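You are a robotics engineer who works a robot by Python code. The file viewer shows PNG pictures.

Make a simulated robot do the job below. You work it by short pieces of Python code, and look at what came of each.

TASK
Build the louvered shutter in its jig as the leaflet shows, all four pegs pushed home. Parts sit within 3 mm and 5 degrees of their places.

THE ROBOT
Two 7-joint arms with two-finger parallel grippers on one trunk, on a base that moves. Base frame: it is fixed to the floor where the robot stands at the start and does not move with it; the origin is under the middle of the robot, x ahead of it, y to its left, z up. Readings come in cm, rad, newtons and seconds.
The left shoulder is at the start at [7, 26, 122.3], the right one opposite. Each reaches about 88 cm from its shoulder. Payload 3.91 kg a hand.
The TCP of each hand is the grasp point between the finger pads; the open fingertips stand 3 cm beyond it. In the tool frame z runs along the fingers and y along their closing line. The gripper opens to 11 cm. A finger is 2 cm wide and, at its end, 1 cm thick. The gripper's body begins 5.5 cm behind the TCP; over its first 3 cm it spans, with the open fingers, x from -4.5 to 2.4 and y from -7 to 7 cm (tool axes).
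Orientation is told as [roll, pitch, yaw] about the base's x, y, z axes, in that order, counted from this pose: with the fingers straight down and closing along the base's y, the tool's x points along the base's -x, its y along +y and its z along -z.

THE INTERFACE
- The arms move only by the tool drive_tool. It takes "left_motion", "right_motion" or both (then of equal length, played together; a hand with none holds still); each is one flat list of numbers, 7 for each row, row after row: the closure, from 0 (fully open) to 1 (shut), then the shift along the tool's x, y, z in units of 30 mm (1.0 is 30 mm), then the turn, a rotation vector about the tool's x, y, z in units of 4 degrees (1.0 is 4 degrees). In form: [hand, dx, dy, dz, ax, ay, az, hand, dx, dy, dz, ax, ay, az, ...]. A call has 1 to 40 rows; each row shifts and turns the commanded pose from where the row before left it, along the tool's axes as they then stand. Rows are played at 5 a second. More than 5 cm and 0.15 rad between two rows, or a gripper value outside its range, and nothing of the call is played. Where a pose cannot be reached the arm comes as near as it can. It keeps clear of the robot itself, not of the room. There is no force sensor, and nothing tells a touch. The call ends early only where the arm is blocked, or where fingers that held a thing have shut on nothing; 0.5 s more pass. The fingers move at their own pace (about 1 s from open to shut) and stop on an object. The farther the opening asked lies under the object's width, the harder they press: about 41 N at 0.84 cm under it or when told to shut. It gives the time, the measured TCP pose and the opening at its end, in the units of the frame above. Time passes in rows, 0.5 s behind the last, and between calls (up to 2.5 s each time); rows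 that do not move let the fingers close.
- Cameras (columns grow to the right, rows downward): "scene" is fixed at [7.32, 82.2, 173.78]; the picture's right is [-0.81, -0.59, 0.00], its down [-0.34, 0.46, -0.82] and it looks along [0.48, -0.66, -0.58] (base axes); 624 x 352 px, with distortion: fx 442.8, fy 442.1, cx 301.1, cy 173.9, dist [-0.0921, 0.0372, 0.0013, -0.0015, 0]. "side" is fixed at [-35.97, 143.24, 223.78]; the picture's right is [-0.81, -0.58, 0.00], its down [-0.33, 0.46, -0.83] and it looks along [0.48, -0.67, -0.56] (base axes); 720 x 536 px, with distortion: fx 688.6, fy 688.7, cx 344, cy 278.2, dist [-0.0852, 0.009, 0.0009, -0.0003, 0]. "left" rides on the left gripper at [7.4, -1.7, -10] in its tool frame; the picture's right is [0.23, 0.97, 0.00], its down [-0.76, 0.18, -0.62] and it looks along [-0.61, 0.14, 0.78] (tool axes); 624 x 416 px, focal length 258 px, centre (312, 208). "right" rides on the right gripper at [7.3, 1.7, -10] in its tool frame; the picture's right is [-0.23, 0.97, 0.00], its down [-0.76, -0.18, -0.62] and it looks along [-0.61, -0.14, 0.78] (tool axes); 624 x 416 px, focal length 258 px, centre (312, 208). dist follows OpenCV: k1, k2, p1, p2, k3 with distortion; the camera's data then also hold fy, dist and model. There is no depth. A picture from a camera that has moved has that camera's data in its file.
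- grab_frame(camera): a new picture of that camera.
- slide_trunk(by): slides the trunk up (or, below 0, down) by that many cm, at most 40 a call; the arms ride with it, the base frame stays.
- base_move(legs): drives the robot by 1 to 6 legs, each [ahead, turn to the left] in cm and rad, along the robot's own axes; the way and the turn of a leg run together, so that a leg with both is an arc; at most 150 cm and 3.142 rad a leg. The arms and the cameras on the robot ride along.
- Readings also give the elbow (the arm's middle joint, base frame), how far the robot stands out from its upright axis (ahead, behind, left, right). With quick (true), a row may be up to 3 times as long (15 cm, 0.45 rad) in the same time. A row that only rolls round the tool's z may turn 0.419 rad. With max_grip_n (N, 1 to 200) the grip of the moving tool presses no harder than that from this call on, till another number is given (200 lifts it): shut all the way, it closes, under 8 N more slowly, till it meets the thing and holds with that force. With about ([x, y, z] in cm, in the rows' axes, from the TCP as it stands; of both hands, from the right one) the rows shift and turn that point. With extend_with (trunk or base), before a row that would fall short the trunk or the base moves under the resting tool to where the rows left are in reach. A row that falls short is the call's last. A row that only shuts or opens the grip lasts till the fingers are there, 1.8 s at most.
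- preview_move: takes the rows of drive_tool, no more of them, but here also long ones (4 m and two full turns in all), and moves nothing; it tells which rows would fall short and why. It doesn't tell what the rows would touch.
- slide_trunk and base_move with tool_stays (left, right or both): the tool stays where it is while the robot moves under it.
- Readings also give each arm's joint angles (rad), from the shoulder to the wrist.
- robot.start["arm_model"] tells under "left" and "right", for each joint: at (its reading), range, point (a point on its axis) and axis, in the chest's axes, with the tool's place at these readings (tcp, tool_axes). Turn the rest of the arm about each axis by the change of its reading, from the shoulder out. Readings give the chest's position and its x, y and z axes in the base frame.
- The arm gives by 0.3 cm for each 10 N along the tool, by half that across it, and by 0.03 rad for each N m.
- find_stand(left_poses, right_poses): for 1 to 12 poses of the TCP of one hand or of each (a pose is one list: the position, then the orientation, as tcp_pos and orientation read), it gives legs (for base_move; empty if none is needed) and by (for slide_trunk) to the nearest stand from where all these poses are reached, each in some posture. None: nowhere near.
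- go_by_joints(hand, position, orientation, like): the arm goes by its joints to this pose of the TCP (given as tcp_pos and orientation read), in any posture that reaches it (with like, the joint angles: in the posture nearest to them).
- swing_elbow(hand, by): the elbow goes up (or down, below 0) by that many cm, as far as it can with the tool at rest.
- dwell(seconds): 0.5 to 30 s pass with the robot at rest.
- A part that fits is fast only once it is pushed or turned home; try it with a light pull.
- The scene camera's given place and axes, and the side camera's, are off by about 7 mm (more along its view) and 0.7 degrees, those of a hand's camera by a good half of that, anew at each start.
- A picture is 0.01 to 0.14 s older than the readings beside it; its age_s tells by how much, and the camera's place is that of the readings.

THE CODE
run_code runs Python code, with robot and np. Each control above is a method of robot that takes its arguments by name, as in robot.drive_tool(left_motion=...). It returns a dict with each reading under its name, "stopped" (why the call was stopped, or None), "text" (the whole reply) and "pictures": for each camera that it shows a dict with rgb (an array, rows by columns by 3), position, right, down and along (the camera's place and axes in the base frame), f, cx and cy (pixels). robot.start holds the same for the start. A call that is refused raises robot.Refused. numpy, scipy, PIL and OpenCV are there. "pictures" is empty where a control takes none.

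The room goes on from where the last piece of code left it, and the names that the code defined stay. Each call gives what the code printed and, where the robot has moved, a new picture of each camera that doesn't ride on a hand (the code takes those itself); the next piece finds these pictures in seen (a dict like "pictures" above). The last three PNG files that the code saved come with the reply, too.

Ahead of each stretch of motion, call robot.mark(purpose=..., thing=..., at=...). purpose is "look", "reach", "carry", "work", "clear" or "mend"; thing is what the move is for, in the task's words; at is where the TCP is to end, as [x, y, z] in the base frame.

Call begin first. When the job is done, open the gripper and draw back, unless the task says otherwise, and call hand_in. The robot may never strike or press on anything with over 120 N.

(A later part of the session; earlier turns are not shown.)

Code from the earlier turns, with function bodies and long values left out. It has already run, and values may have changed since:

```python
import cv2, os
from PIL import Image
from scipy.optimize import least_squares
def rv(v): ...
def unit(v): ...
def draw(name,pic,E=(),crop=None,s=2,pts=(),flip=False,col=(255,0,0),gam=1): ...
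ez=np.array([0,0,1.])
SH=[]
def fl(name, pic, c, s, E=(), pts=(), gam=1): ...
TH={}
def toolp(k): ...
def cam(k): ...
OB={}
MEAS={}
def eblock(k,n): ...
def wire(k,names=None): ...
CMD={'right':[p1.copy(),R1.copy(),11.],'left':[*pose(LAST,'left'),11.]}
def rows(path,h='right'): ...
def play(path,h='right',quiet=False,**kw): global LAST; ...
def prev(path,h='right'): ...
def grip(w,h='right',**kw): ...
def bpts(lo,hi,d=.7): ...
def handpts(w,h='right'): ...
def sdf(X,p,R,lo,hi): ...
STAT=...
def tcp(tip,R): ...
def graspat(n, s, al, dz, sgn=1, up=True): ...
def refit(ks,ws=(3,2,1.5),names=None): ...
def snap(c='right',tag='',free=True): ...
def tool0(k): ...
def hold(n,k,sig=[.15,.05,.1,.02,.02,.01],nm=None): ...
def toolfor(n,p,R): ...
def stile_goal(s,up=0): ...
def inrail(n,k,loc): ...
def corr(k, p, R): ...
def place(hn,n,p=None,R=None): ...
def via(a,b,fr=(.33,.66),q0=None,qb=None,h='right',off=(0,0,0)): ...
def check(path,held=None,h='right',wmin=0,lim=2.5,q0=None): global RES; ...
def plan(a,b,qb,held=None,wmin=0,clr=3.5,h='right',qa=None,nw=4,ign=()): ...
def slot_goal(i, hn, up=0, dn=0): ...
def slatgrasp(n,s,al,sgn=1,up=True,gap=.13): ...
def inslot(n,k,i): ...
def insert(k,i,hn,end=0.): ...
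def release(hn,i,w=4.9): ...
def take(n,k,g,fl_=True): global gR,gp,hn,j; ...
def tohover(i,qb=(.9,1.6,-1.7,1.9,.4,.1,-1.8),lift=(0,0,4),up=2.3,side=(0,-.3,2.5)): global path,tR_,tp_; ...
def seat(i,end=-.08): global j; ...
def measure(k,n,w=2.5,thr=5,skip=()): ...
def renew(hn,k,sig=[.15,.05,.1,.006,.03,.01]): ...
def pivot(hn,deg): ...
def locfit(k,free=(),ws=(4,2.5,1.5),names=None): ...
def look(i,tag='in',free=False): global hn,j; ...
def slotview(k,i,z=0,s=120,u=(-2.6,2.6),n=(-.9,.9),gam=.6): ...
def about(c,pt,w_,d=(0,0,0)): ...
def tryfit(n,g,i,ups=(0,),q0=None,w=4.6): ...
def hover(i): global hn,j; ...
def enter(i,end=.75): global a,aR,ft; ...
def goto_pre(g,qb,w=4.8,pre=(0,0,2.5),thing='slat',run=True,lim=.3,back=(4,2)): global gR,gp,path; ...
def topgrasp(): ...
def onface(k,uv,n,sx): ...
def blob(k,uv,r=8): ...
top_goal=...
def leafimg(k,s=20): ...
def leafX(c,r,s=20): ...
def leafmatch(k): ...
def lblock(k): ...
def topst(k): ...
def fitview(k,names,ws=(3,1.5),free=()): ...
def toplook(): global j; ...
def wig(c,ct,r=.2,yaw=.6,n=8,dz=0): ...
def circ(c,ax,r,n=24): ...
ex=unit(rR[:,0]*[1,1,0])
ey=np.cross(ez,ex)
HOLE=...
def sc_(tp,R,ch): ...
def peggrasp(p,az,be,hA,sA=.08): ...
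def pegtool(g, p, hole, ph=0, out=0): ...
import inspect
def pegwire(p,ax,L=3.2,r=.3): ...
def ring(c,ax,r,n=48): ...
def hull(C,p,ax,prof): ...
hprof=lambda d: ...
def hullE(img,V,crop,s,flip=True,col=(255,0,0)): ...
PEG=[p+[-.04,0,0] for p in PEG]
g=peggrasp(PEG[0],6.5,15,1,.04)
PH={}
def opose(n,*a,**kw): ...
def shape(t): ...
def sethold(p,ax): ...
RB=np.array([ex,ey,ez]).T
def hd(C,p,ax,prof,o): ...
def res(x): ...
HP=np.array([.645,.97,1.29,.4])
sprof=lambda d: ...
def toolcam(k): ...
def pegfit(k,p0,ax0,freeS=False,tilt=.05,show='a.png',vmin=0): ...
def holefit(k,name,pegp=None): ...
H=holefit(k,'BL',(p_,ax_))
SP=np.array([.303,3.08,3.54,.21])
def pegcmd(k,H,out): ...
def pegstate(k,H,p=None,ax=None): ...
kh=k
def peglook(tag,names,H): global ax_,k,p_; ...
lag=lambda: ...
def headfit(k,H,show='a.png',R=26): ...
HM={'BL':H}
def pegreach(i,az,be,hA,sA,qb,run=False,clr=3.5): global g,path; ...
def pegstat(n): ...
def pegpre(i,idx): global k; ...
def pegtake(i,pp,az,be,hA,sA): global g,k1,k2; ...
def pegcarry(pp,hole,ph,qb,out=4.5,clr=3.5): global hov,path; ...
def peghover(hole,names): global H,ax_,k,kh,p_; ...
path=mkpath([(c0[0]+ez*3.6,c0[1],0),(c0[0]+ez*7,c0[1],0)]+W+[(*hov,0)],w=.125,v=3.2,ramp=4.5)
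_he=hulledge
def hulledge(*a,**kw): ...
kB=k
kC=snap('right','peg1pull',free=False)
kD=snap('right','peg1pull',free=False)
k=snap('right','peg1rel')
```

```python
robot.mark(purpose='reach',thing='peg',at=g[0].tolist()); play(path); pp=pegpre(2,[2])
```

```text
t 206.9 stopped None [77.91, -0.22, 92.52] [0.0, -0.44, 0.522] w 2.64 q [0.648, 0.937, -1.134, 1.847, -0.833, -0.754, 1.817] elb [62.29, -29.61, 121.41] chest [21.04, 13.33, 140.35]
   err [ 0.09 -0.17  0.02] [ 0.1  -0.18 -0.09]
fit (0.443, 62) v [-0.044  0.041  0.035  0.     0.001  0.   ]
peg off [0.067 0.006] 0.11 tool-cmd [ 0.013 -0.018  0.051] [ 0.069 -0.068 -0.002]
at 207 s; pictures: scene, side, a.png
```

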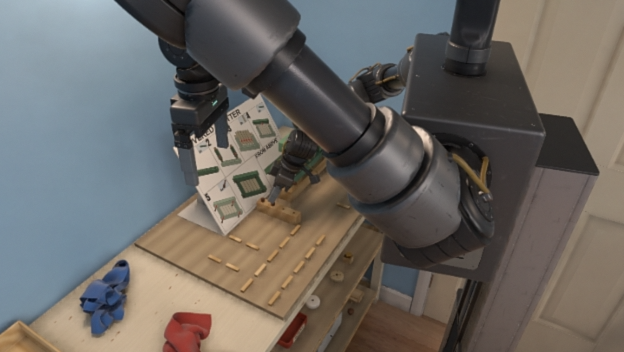

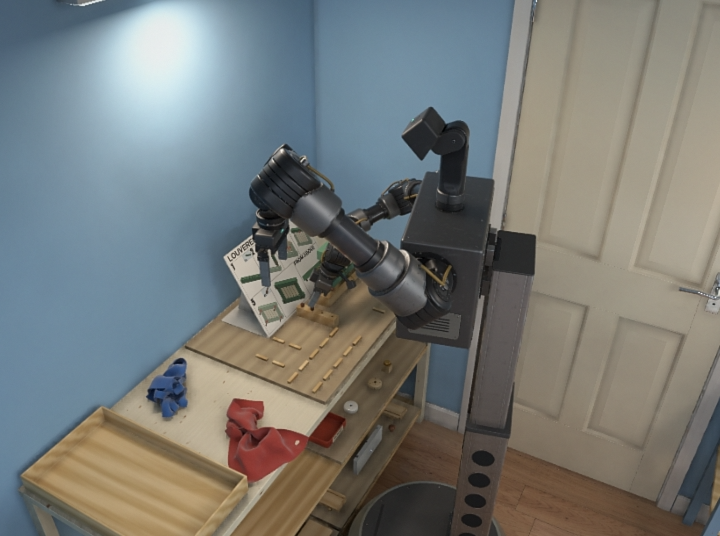

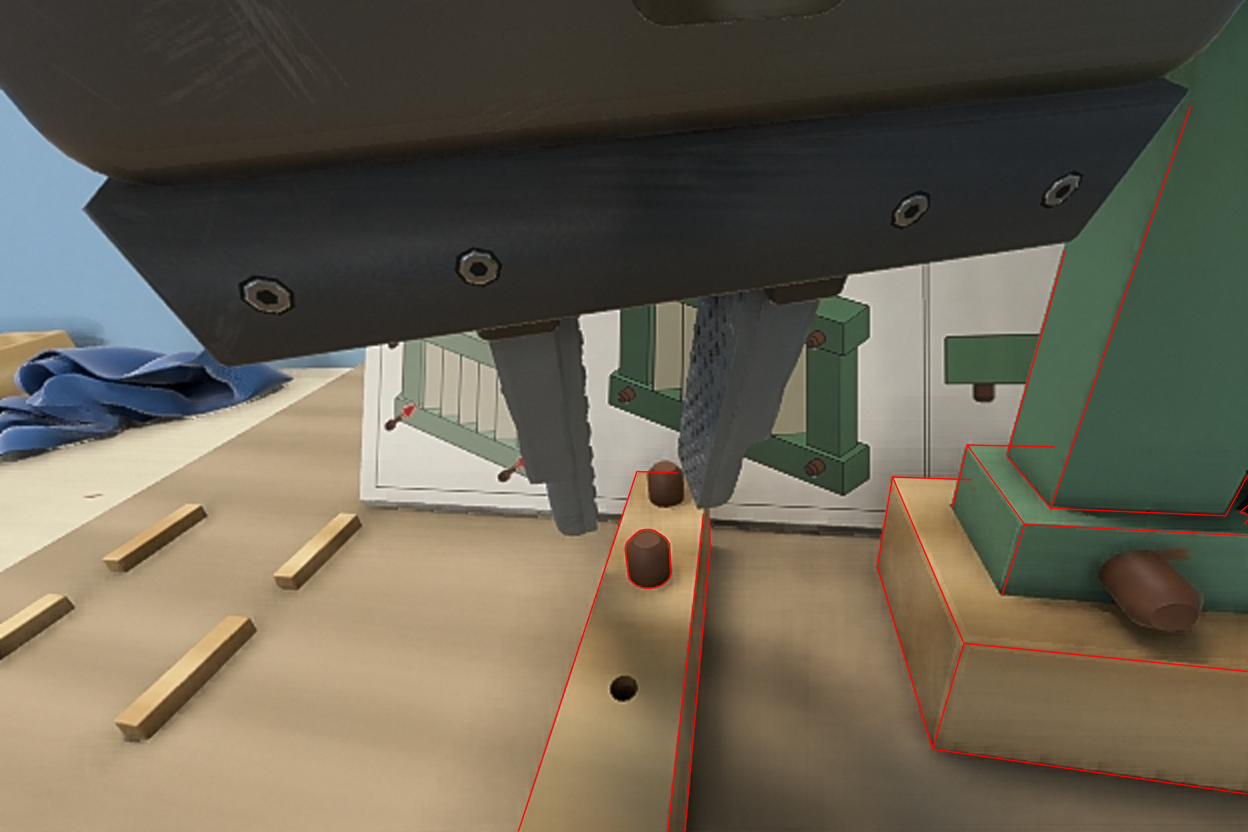

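```python
pegtake(2,pp,-150,25,.5,.04)
g3=peggrasp(PEG[3],-160,25,.5,.06); pegstat('TL')
check([(g3[0]+ez*z,g3[1],2.6) for z in(8,6,4,2,0)],lim=4); STAT.pop('hTL')
pegcarry(pp,'TL',45,[.53,1.27,-1.86,2.03,1.15,-.38,-1.38])
pegcarry(pp,'TR',45,[.43,1.47,-1.89,1.52,1.15,.02,-.78])
```

```text
t 207.9 stopped None [77.92, -0.08, 90.33] [0.002, -0.44, 0.522] w 2.64 q [0.611, 0.916, -1.147, 1.787, -0.74, -0.745, 1.733] elb [61.67, -28.83, 120.24] chest [21.03, 13.28, 140.35]
   err [ 0.05 -0.06  0.1 ] [ 0.26 -0.2  -0.04]
t 208.7 stopped None [77.94, -0.05, 90.33] [0.002, -0.431, 0.521] w 1.13 q [0.616, 0.911, -1.145, 1.782, -0.761, -0.742, 1.744] elb [61.81, -29.05, 120.35] chest [21.02, 13.29, 140.35]
   err [ 0.07 -0.03  0.1 ] [ 0.01  0.25 -0.1 ]
5 rows; ik err 0.000 margin 0.28 [ 0.66  0.84 -1.1   1.67 -0.83 -0.79  1.88] body-stL_in 3.10@4 body-top_in 2.35@2 body-hTL 3.64@1 fing-peg3 0.57@4 fing-blk 0.06@4 fing-board 3.66@4 fing-leaf 3.28@4 arm-top_in 3.38@4
[77.9 -0.  97.7] [ 0.36  0.21 -0.91]
[74.7 -1.3 97.4] [ 0.46  0.31 -0.83]
[73.8 -4.5 98.3] [ 0.55  0.36 -0.75]
[71.6 -7.8 99.1] [ 0.64  0.42 -0.65]
[ 69.1 -10.6 100.3] [ 0.74  0.42 -0.52]
[ 70.  -12.7 102.7] [ 0.87  0.4  -0.3 ]
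22 rows; ik err 0.000 margin 0.30 [-0.05  1.26 -1.28  2.12  1.09 -0.3  -1.54] body-top_in 2.90@0 held-blk 2.89@0 held-top_in 0.97@21 held-stL_in 1.78@21 held-S1 2.53@21
preview: every row is in reach
[77.9 -0.  97.7] [ 0.36  0.21 -0.91]
[73.7 -2.1 97.4] [ 0.38  0.33 -0.86]
[72.7 -9.2 97.9] [ 0.47  0.37 -0.8 ]
[ 71.8 -17.7  98.2] [ 0.61  0.41 -0.68]
[ 70.8 -26.   99.4] [ 0.77  0.4  -0.5 ]
[ 72.3 -33.6 102.7] [ 0.87  0.4  -0.3 ]
22 rows; ik err 0.000 margin 0.19 [-0.08  1.49 -1.46  1.59  1.24  0.04 -0.85] body-top_in 2.70@0 held-blk 2.88@0 held-top_in 0.99@21 held-stR_in 1.77@21
preview: every row is in reach
at 209 s; pictures: scene, side, a.png
```

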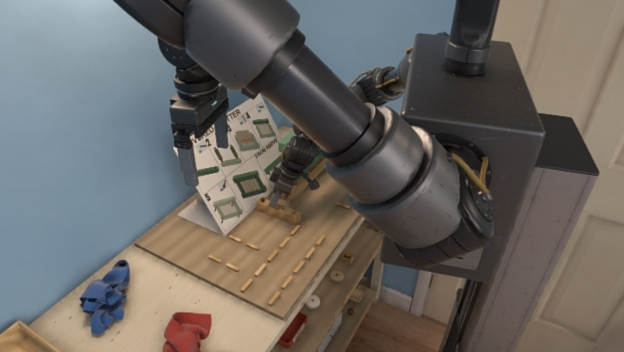

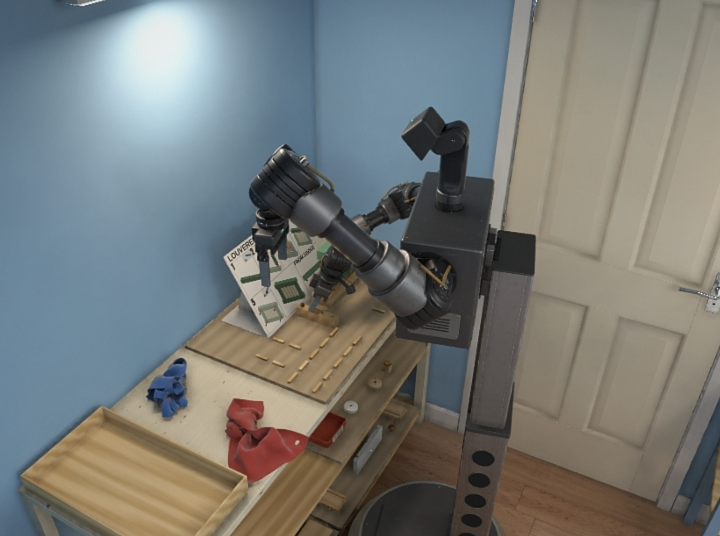

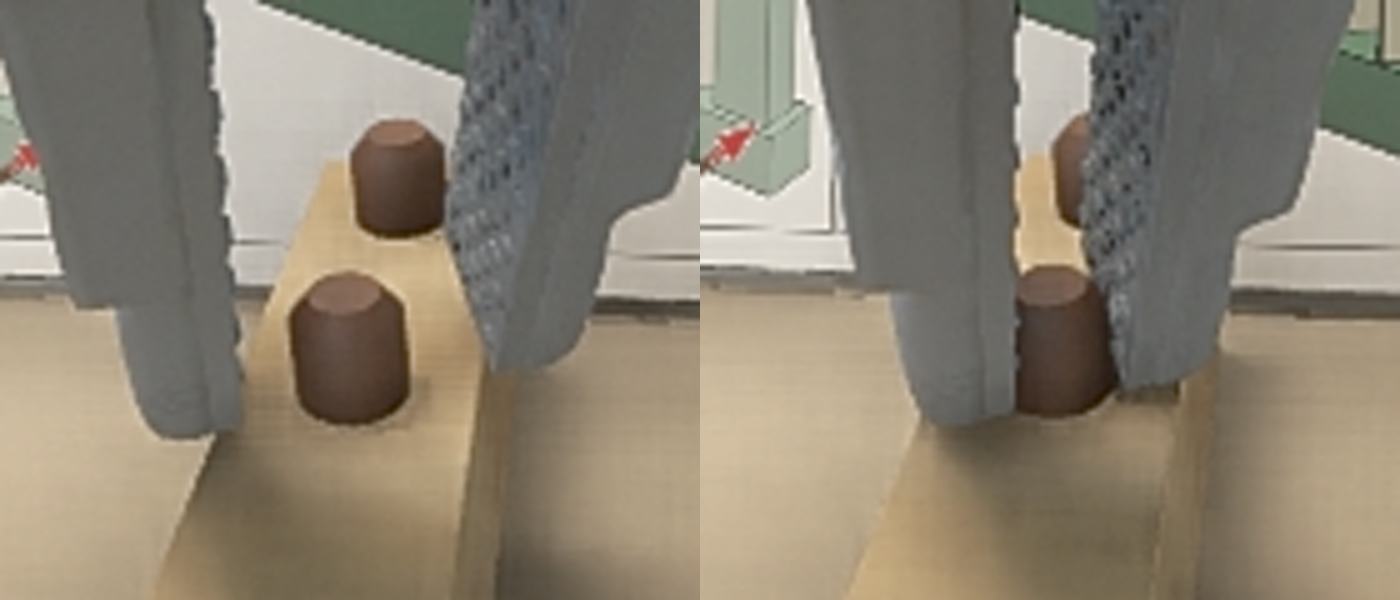

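```python
if pegcarry(pp,'TL',45,[.53,1.27,-1.86,2.03,1.15,-.38,-1.38],out=4.7):
    robot.mark(purpose='carry',thing='peg',at=pegtool(g,pp,'TL',45,0)[0].tolist()); play(path)
    k=kh=snap('right','peghovTL'); draw('a.png',cam(k),list(wire(k))+circ(HOLE['TL'],ex,.31),s=2,gam=.75); draw('b.png',cam(k),s=2,gam=.75)
```

```text
[77.9 -0.  97.7] [ 0.36  0.21 -0.91]
[74.7 -1.3 97.4] [ 0.46  0.31 -0.83]
[73.8 -4.5 98.3] [ 0.55  0.36 -0.75]
[71.6 -7.8 99.1] [ 0.64  0.42 -0.65]
[ 69.1 -10.6 100.3] [ 0.74  0.42 -0.52]
[ 70.  -12.7 102.7] [ 0.87  0.4  -0.3 ]
22 rows; ik err 0.000 margin 0.30 [-0.05  1.26 -1.28  2.13  1.1  -0.3  -1.54] body-top_in 2.89@0 held-blk 2.89@0 held-top_in 1.17@21 held-stL_in 1.96@21 held-S1 2.66@21
preview: every row is in reach
t 214.3 stopped None [71.84, -12.64, 102.91] [-1.167, 0.701, 2.265] w 1.11 q [-0.051, 1.262, -1.276, 2.131, 1.1, -0.304, -1.552] elb [49.58, -41.13, 125.86] chest [21.05, 13.3, 140.35]
   err [ 0.08 -0.12  0.2 ] [-0.35 -0.06 -0.26]
at 214 s; pictures: scene, side, a.png, b.png
```

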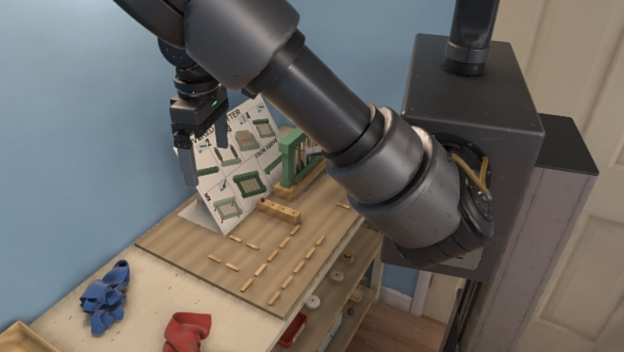

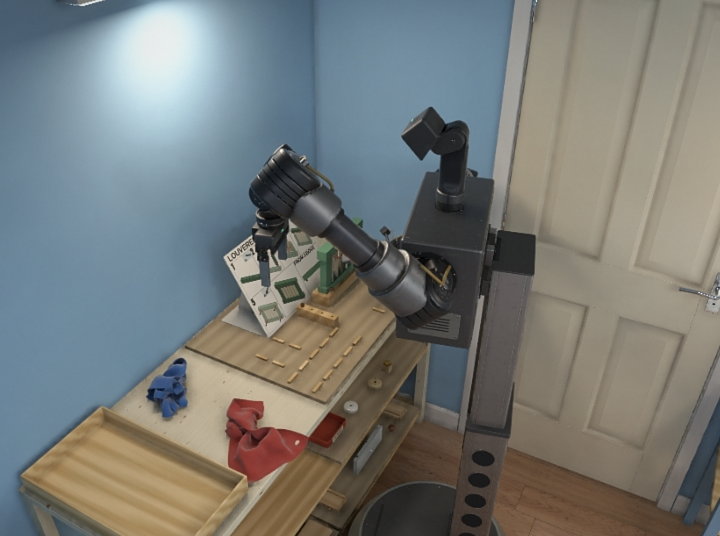

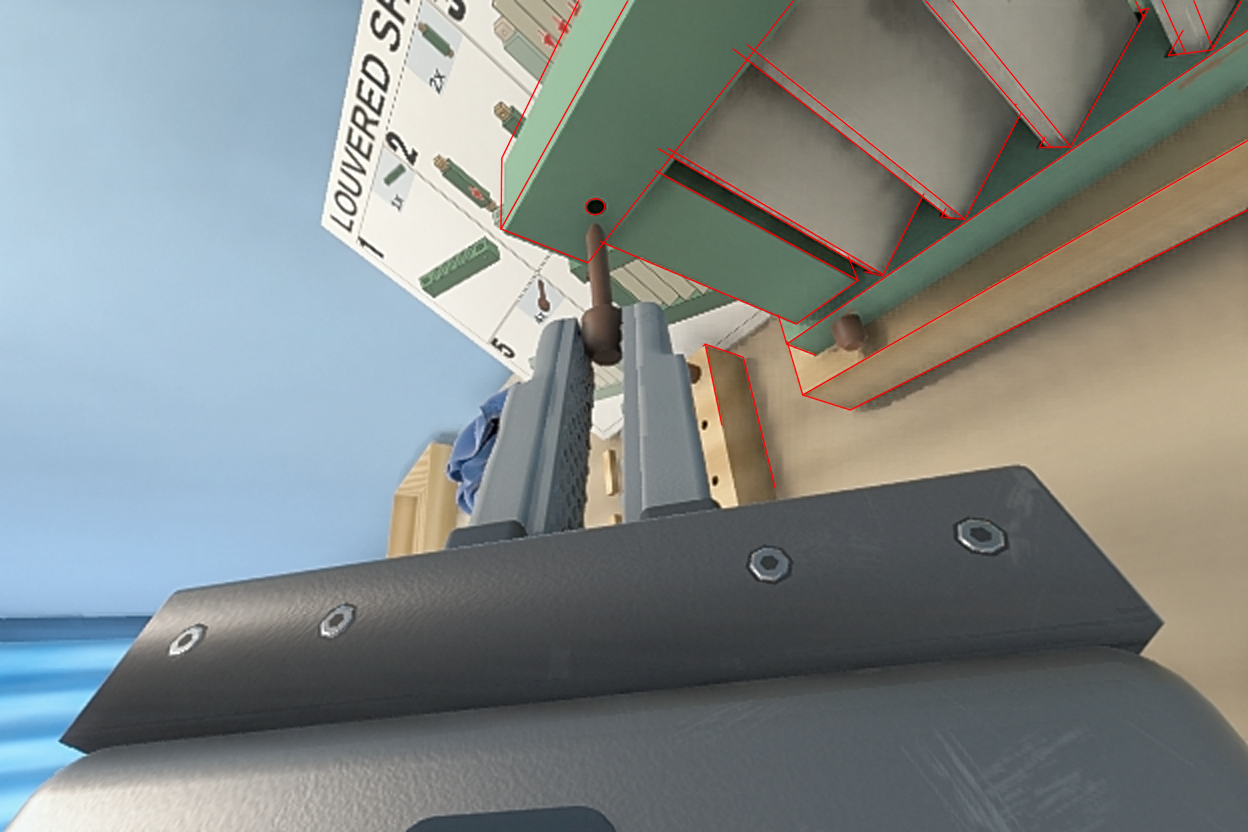

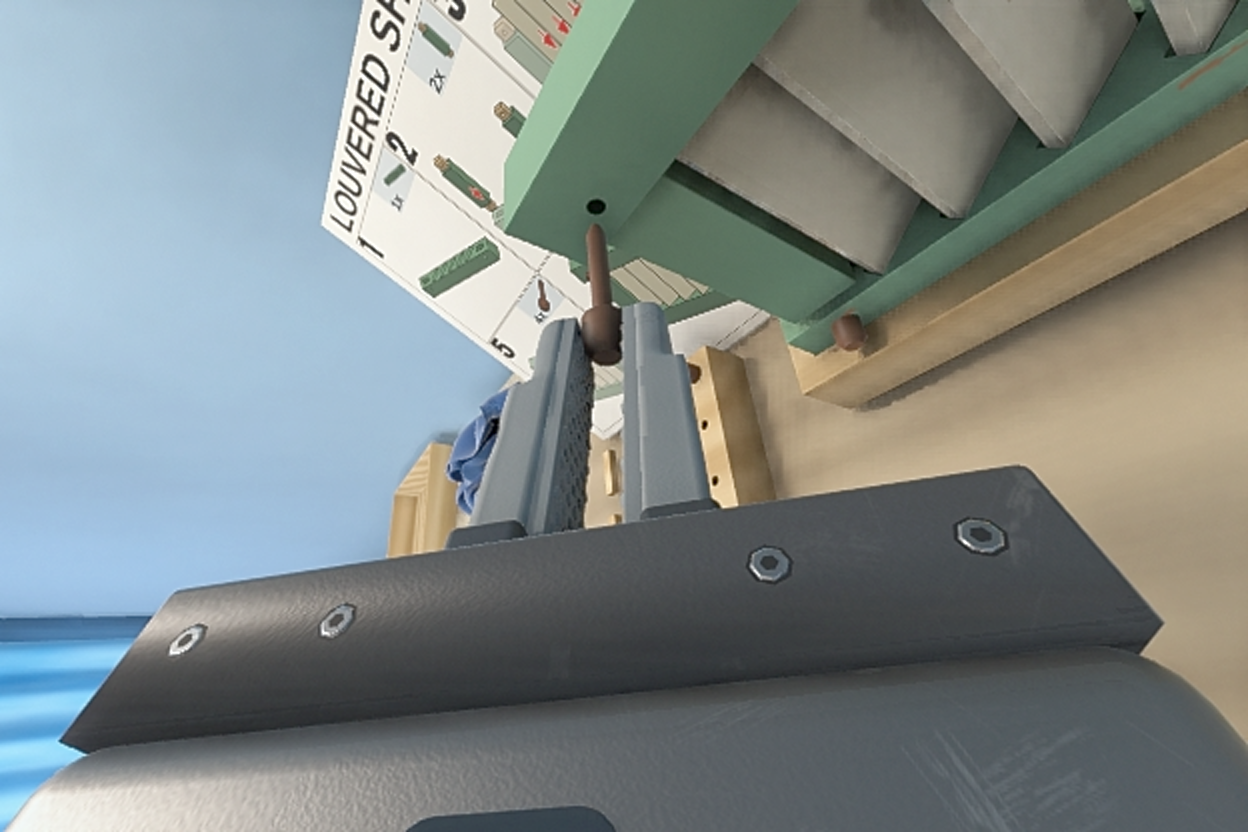

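```python
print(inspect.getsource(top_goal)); tg=top_goal(0); print(tg)
fitview(k,['rail','jig','blk'])
def settop(p,R): OB['top_in']['R']=R.copy(); TH['top_in'][:]=np.r_[p,0,0,0]
for kn in [kn for kn in MEAS if kn[1]=='top_in']: MEAS.pop(kn)
settop(*tg[:2])
def pegfit(k,p0,ax0,freeS=False,tilt=.05,show='a.png',vmin=0):
    C=toolcam(k); img=SH[k]['rgb']; x=np.r_[0,0,0,0,0,SP]; yv=np.array([0,1.,0]); nv=np.cross(yv,ax0)
    un=lambda x:(p0+x[:3],unit(ax0+x[3]*nv+x[4]*yv))
    for w in(2.5,1.5):
        p,ax=un(x); o1=hulledge(img,hull(C,p,ax,sprof(x[5:]))[0],w,90); o1=o1[(hd(C,p,ax,hprof(HP),o1)>2)&(o1[:,1]>vmin)]
        o2=hulledge(img,hull(C,p,ax,[(HP[2],HP[3])])[0],w,30); o2=o2[o2[:,0]<308.5]
        o3=hulledge(img,hull(C,p,ax,hprof(HP))[0],w,60); o3=o3[(o3[:,0]<308.5)&(o3[:,1]<162)&(hd(C,p,ax,sprof(x[5:]),o3)>.8)]
        def res(x):
            p,ax=un(x); return np.r_[hd(C,p,ax,sprof(x[5:]),o1),hd(C,p,ax,[(HP[2],HP[3])],o2),hd(C,p,ax,hprof(HP),o3),x[:3]/[.15,.1,.15],x[3]/tilt,x[4]/.1,(x[5:]-SP)/(1 if freeS else 1e-3)]
        s_=least_squares(res,x,loss='soft_l1',f_scale=.3,x_scale=np.r_[.1,.1,.1,.01,.01,[.1 if freeS else 1e-3]*4]); x=s_.x
    p,ax=un(x); print('peg',p.round(3),ax.round(3),'tilt',np.degrees(x[3:5]).round(2),x[5:].round(3),'rms',np.std(s_.fun).round(2))
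    if show:
        crop=np.array((270,90,335,195)); a=draw(None,C,(),tuple(crop),10,gam=.7); b=a.copy()
        for pf in(sprof(x[5:]),hprof(HP),[(HP[2],HP[3])]): a=hullE(a,hull(C,p,ax,pf)[0],crop,10,False)
        for o in np.vstack([o1,o2,o3]): cv2.circle(a,tuple(((o[:2]-crop[:2]+.5)*10).astype(int).tolist()),2,(0,255,255),-1)
        Image.fromarray(np.hstack([a,b])).save(show)
    return p,ax,x
p0=PH['p'].copy();ax0=PH['ax'].copy(); print(p0,ax0)
pegfit(k,p0,ax0,True,1e-3,show=None)
p_,ax_,x_=pegfit(k,p0,ax0); H=holefit(k,'TL',(p_,ax_)); pegstate(k,H,p_,ax_)
draw('b.png',cam(k),wire(k),(230,0,450,190),6,gam=.75); headfit(k,HM['BL'],None)
```

```text
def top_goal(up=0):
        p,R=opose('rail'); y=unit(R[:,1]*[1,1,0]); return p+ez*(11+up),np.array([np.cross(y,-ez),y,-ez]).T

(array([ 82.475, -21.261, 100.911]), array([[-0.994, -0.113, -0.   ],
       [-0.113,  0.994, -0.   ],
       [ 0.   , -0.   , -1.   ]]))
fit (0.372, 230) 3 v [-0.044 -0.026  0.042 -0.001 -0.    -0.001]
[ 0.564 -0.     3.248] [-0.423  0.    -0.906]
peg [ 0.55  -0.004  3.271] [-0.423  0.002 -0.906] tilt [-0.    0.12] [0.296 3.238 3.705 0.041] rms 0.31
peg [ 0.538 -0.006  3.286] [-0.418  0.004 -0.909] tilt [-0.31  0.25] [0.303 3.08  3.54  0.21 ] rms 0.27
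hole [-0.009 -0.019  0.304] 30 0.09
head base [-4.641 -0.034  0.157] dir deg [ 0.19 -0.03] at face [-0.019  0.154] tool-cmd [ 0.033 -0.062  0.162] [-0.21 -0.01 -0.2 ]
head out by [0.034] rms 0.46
at 214 s; pictures: a.png, b.png
```

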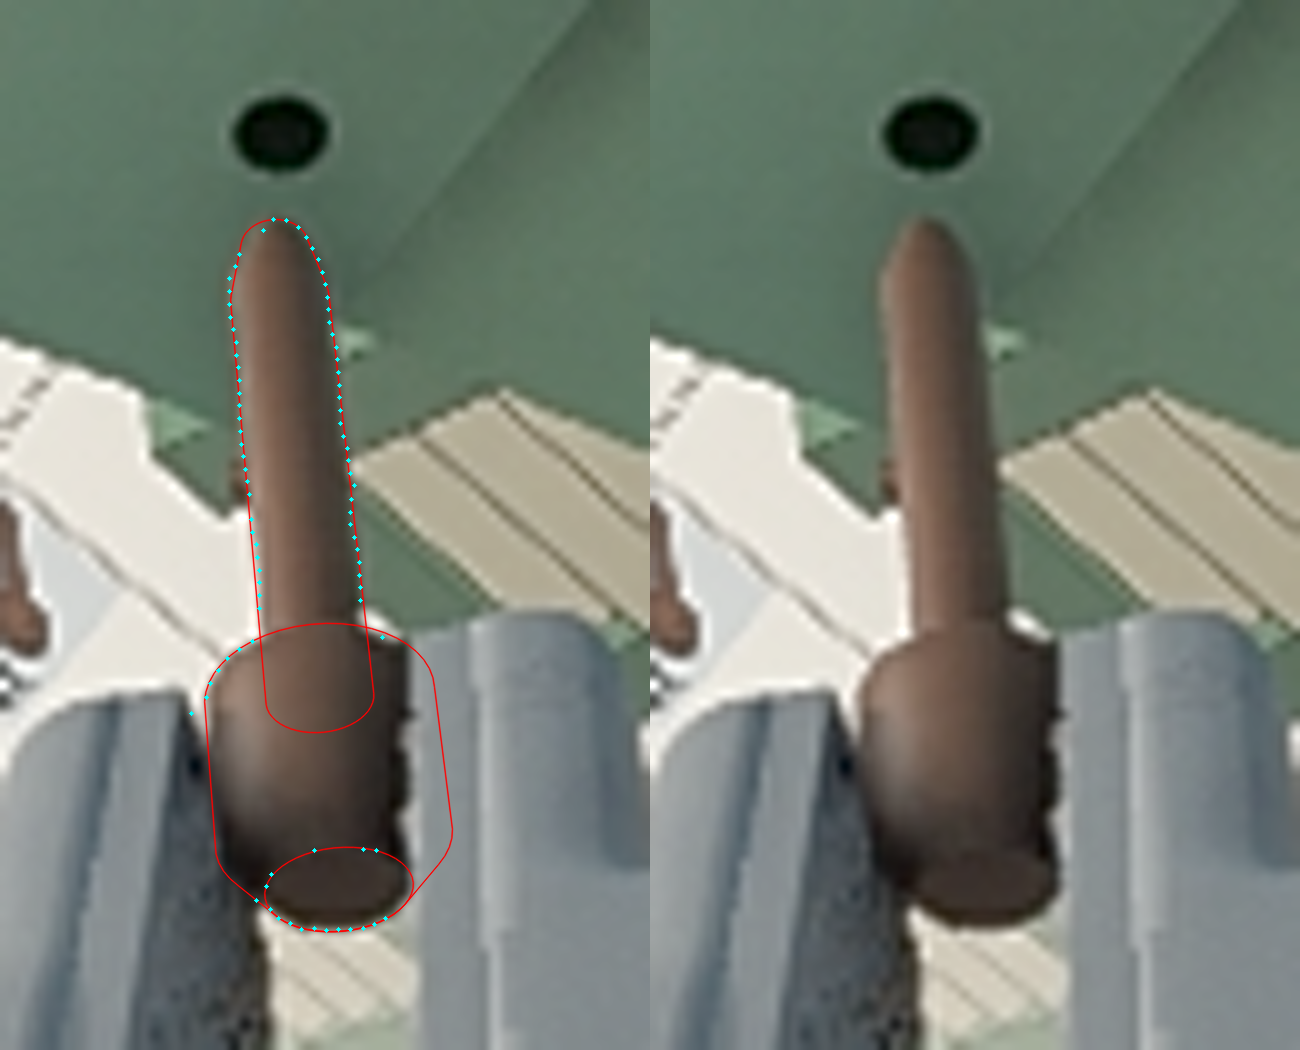

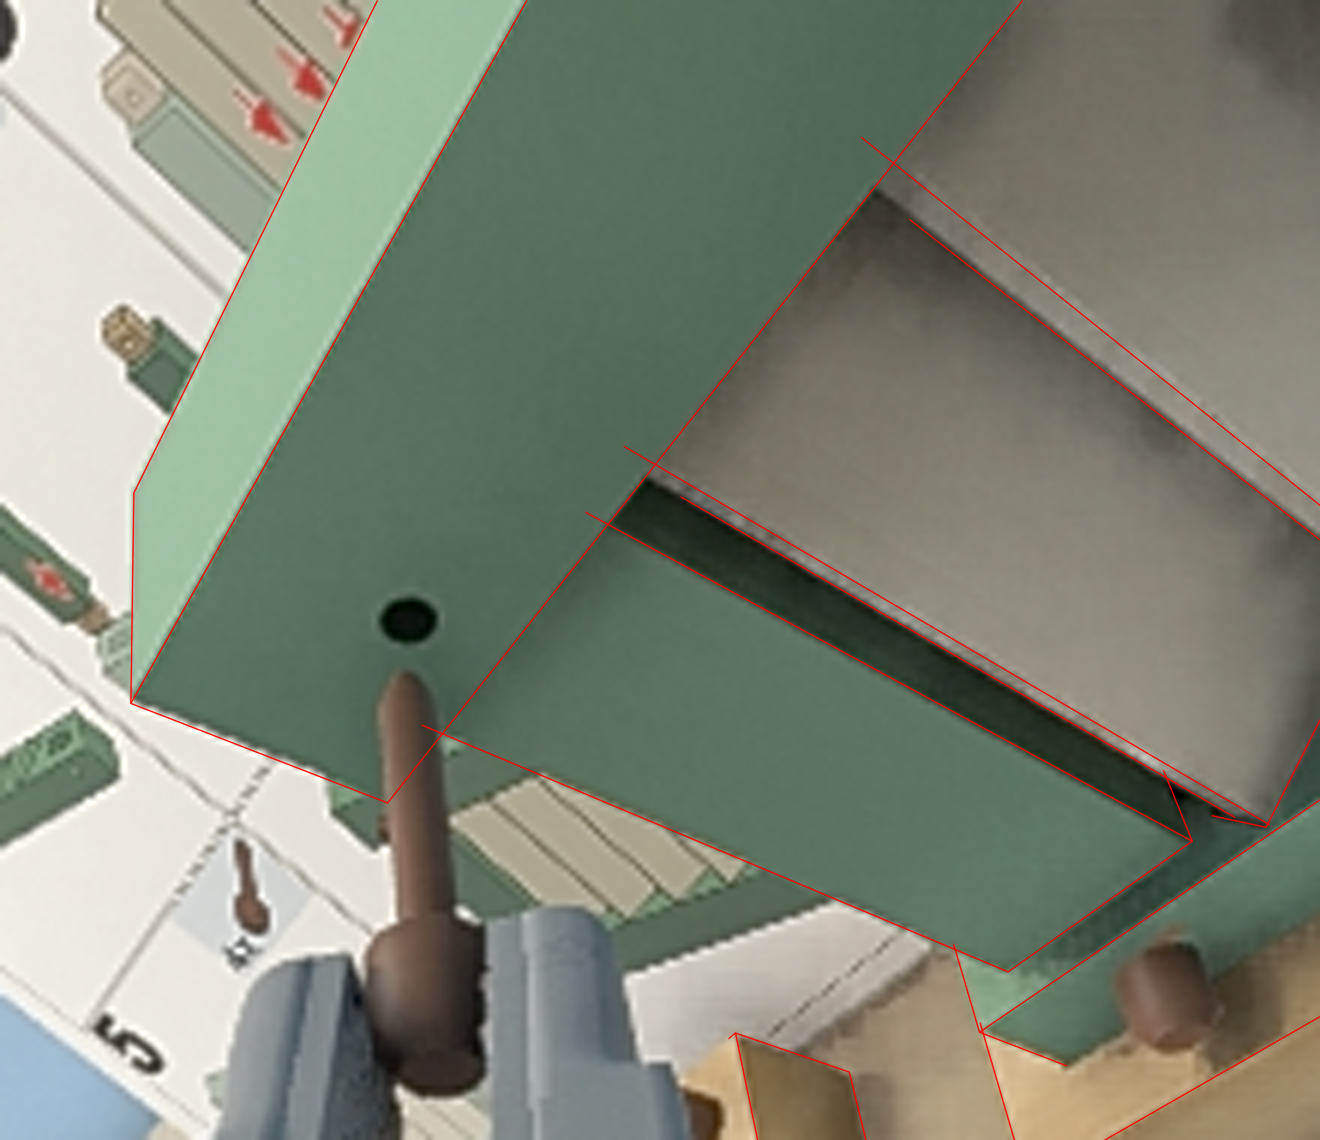

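```python
sethold(p_,ax_); HM['TL']=H
robot.mark(purpose='work',thing='peg',at=pegcmd(kh,H,0)[0].tolist())
play([pegcmd(kh,H,o) for o in(4.35,4.0,3.7,3.45,3.2,2.95,2.75)])
peglook('peg2in',['rail','jig','blk'],H); draw('b.png',cam(k),wire(k),(230,0,450,190),5,gam=.75);
```

```text
t 216.2 stopped None [73.68, -12.28, 102.81] [-1.171, 0.701, 2.264] w 1.11 q [-0.01, 1.258, -1.255, 2.094, 1.04, -0.323, -1.501] elb [50.34, -40.62, 125.64] chest [20.99, 13.3, 140.35]
   err [ 0.05 -0.01  0.26] [-0.24 -0.17  0.02]
fit (0.81, 115) 2 v [-0.064  0.039 -0.057 -0.001  0.002  0.003]
peg [ 0.524 -0.016  3.31 ] [-0.415  0.005 -0.91 ] tilt [-0.15  0.05] [0.303 3.08  3.54  0.21 ] rms 0.24
head base [-2.724  0.085  0.026] dir deg [ 0.47 -0.07] at face [0.108 0.022] tool-cmd [ 0.046 -0.017  0.198] [-0.3  -0.01  0.13]
at 216 s; pictures: scene, side, a.png, b.png
```

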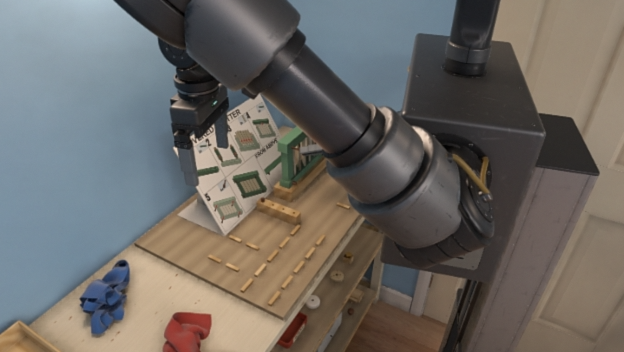

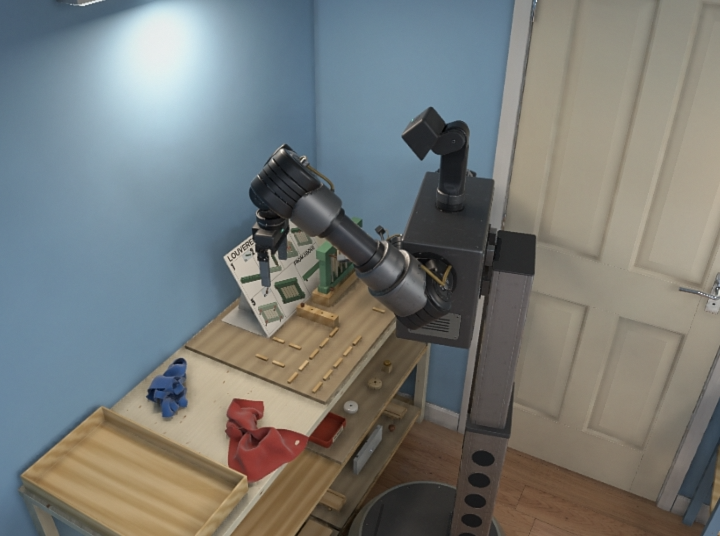

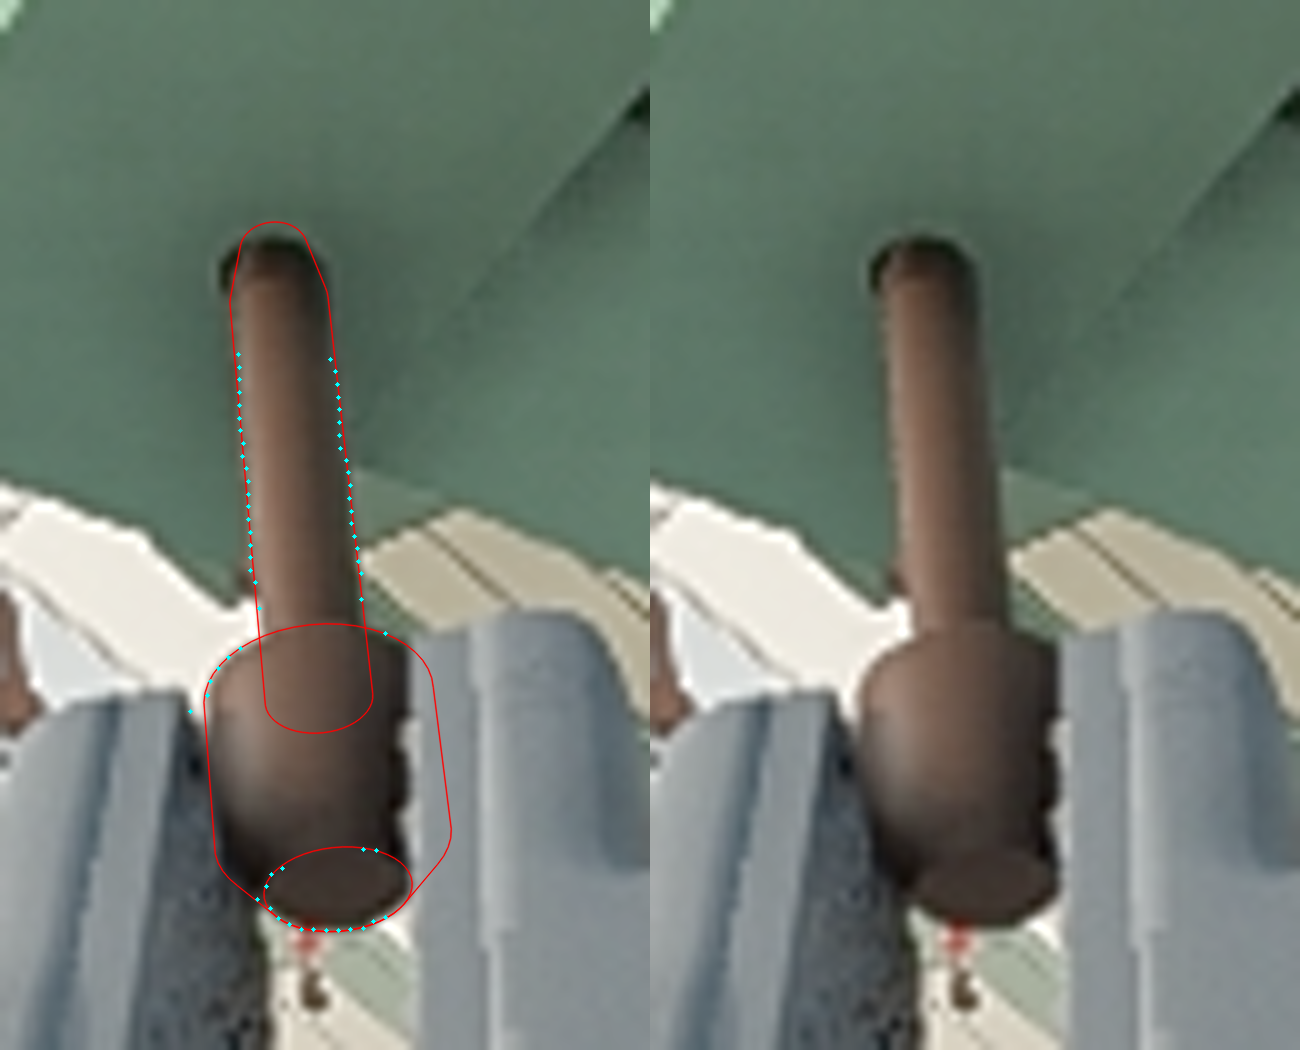

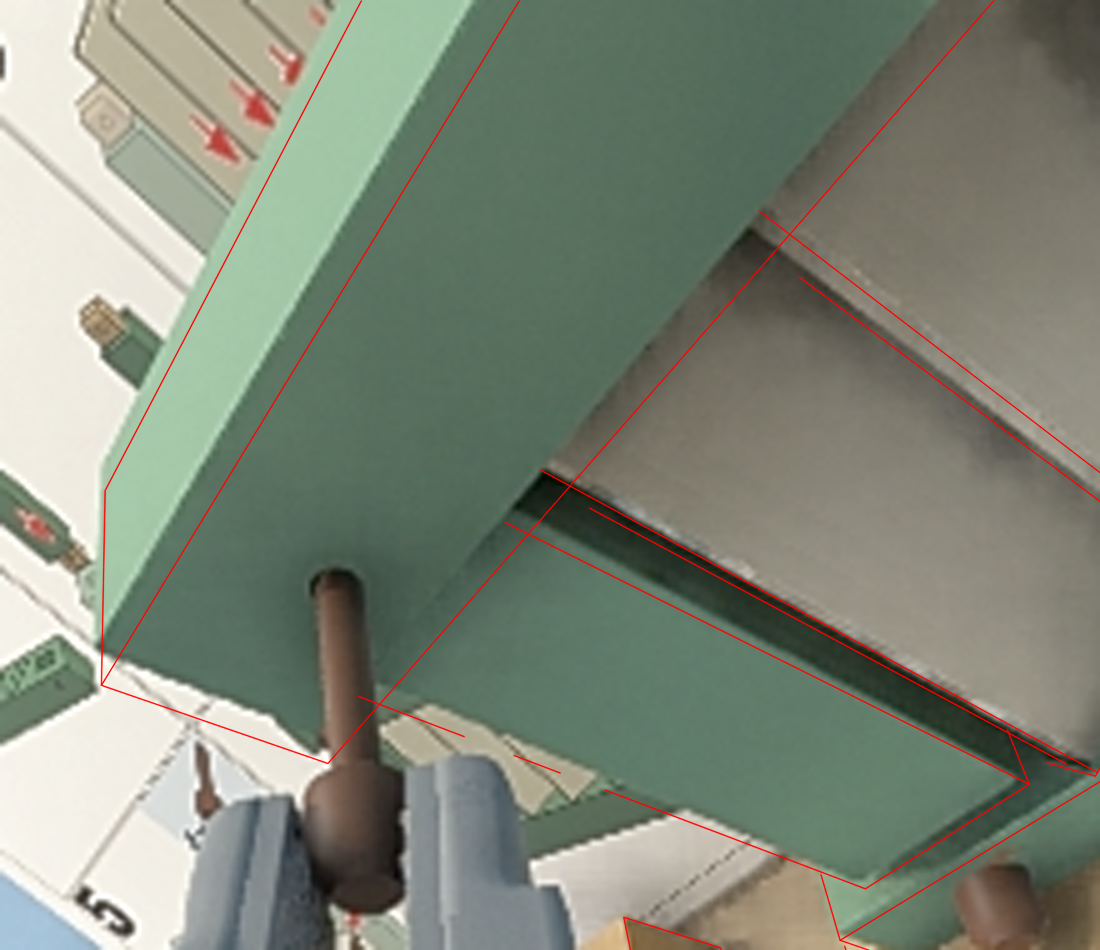

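```python
fitview(k,['jig','blk']); 
Image.fromarray(np.hstack([draw(None,cam(kk),wire(kk) if w else (),c,6,gam=.7) for kk,c,w in ((kh,(375,130,455,210),0),(k,(385,145,465,225),0),(k,(385,145,465,225),1))])).save('a.png')
kk=[i for i,s in enumerate(SH) if s['tag'] in('peg1pre','peg2pre','peg1at','peg2at')]; print(kk,TH['d_jig'])
Image.fromarray(np.hstack([fl(None,cam(kk[0]),(100,320,220,416),6,gam=.6),fl(None,cam(kk[2]),(440,220,560,316),6,gam=.6)])).save('b.png')
```

```text
fit (0.895, 129) 2 v [-0.102  0.043 -0.055 -0.001  0.002  0.002]
[75, 76, 84, 85] [ 6.724 28.659  4.063]
at 216 s; pictures: a.png, b.png
```

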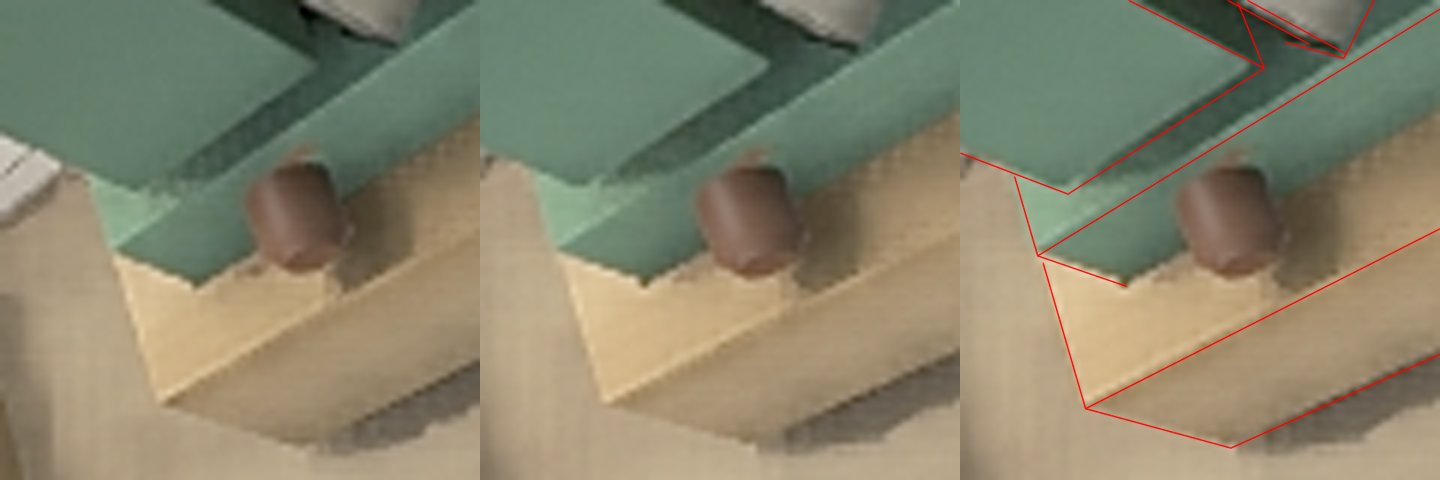

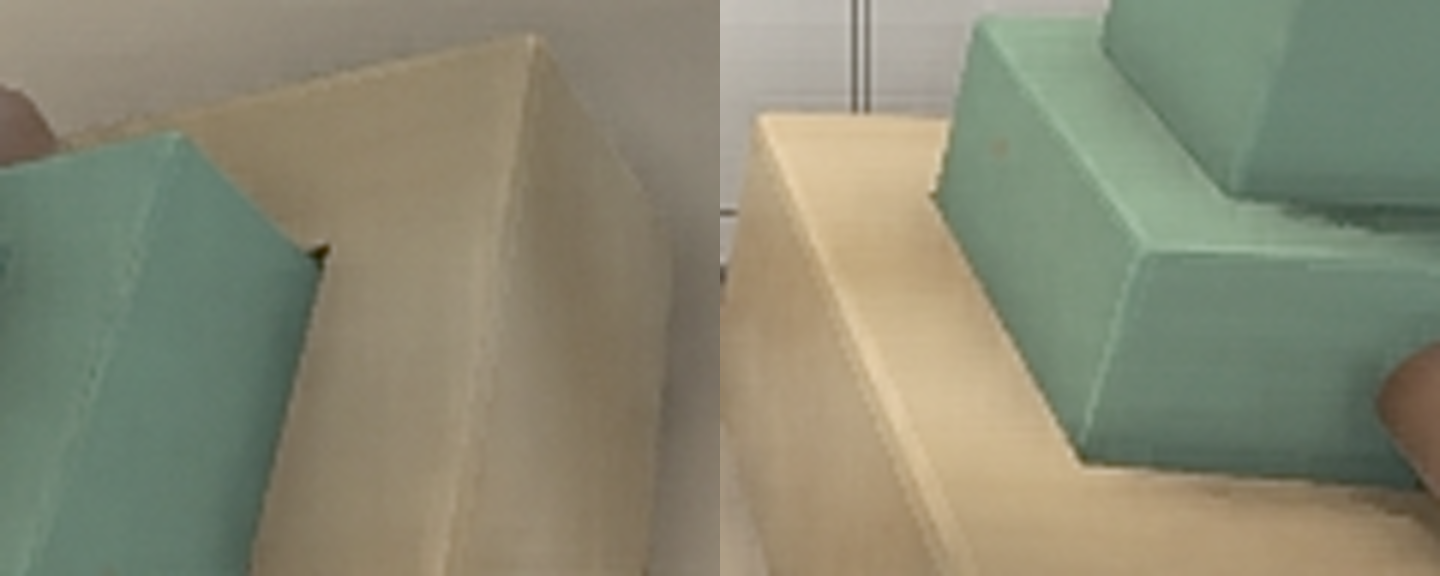

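```python
FN=['rail','top_in','stL_in','stR_in','S1','S2','S3','S4','S5']
NOMP={n:tuple(a.copy() for a in opose(n)) for n in FN}; PIV=NOMP['rail'][0]+ex*1.78-ez*3.32
def fT(x):
    M=rv(ez*x[3])@rv(ey*x[0])@rv(ex*x[4]); return M,(lambda p:PIV+M@(p-PIV)+ex*x[1]+ey*x[2]+ez*x[5])
def setframe(x):
    M,f=fT(x)
    for n in FN: OB[n]['R']=M@NOMP[n][1]; TH[n][:]=np.r_[f(NOMP[n][0]),0,0,0]
def framefit(k,x0,names=('rail','top_in'),stat=('jig','blk'),ws=(4,2.5,1.5),view=True):
    setframe(x0)
    for kn in [kn for kn in MEAS if kn[0]==k]: MEAS.pop(kn)
    if view: fitview(k,list(stat))
    x=np.array(x0,float)
    for w in ws:
        for n in names: measure(k,n,w)
        fs=[eblock(k,n)[1].raw for n in names if (k,n) in MEAS]
        def res(x): setframe(x); return np.r_[np.concatenate([f() for f in fs])*.5,x/[1,.08,.08,.006,.003,.03]*.5]
        s_=least_squares(res,x,loss='soft_l1',f_scale=.3,x_scale=[.01,.1,.1,.01,.01,.1]); x=s_.x; setframe(x)
    for n in names: MEAS.pop((k,n),None)
    print('frame tilt %.2f dx %.2f dy %.2f yaw %.2f roll %.2f dz %.2f rms %.2f'%(np.degrees(x[0]),x[1],x[2],np.degrees(x[3]),np.degrees(x[4]),x[5],2*np.std(s_.fun))); return x
def relstate(k,x,hole):
    M,f=fT(x); tp,tR=toolp(k); B=M@RB; hb=(tp+tR@PH['p']-f(HM[hole]))@B; a=-(tR@PH['ax'])@B
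    print('hole moved',((f(HM[hole])-HM[hole])@RB).round(2),'| head base',hb.round(3),'dir',np.degrees(a[1:]).round(2),'at face',(hb-a*hb[0]/a[0])[1:].round(3),'tool-cmd',((tp-CMD['right'][0])@RB).round(3))
k_in=k
x0=framefit(kh,np.zeros(6)); relstate(kh,x0,'TL')
X=framefit(k,[.035,0,0,0,0,0]); relstate(k,X,'TL')
M,f=fT(X); draw('b.png',cam(k),list(wire(k))+circ(f(HM['TL']),M@ex,.31),(230,0,480,230),5,gam=.75);
```

```text
fit (0.242, 107) 3 v [-0.05  -0.042  0.022  0.    -0.001 -0.001]
frame tilt 0.29 dx -0.00 dy 0.02 yaw 0.05 roll -0.01 dz -0.04 rms 0.36
hole moved [ 0.07  0.02 -0.02] | head base [-4.716 -0.061  0.14 ] dir [0.13 0.28] at face [-0.05   0.163] tool-cmd [-1.864 -0.122  0.301]
fit (0.249, 93) 2 v [-0.19  -0.022 -0.038  0.     0.002 -0.001]
frame tilt 1.83 dx -0.08 dy 0.00 yaw 0.15 roll 0.06 dz -0.00 rms 0.47
hole moved [ 0.39 -0.02  0.11] | head base [-3.256  0.038 -0.162] dir [0.01 1.82] at face [ 0.039 -0.059] tool-cmd [-0.087 -0.063  0.218]
at 216 s; pictures: b.png
```

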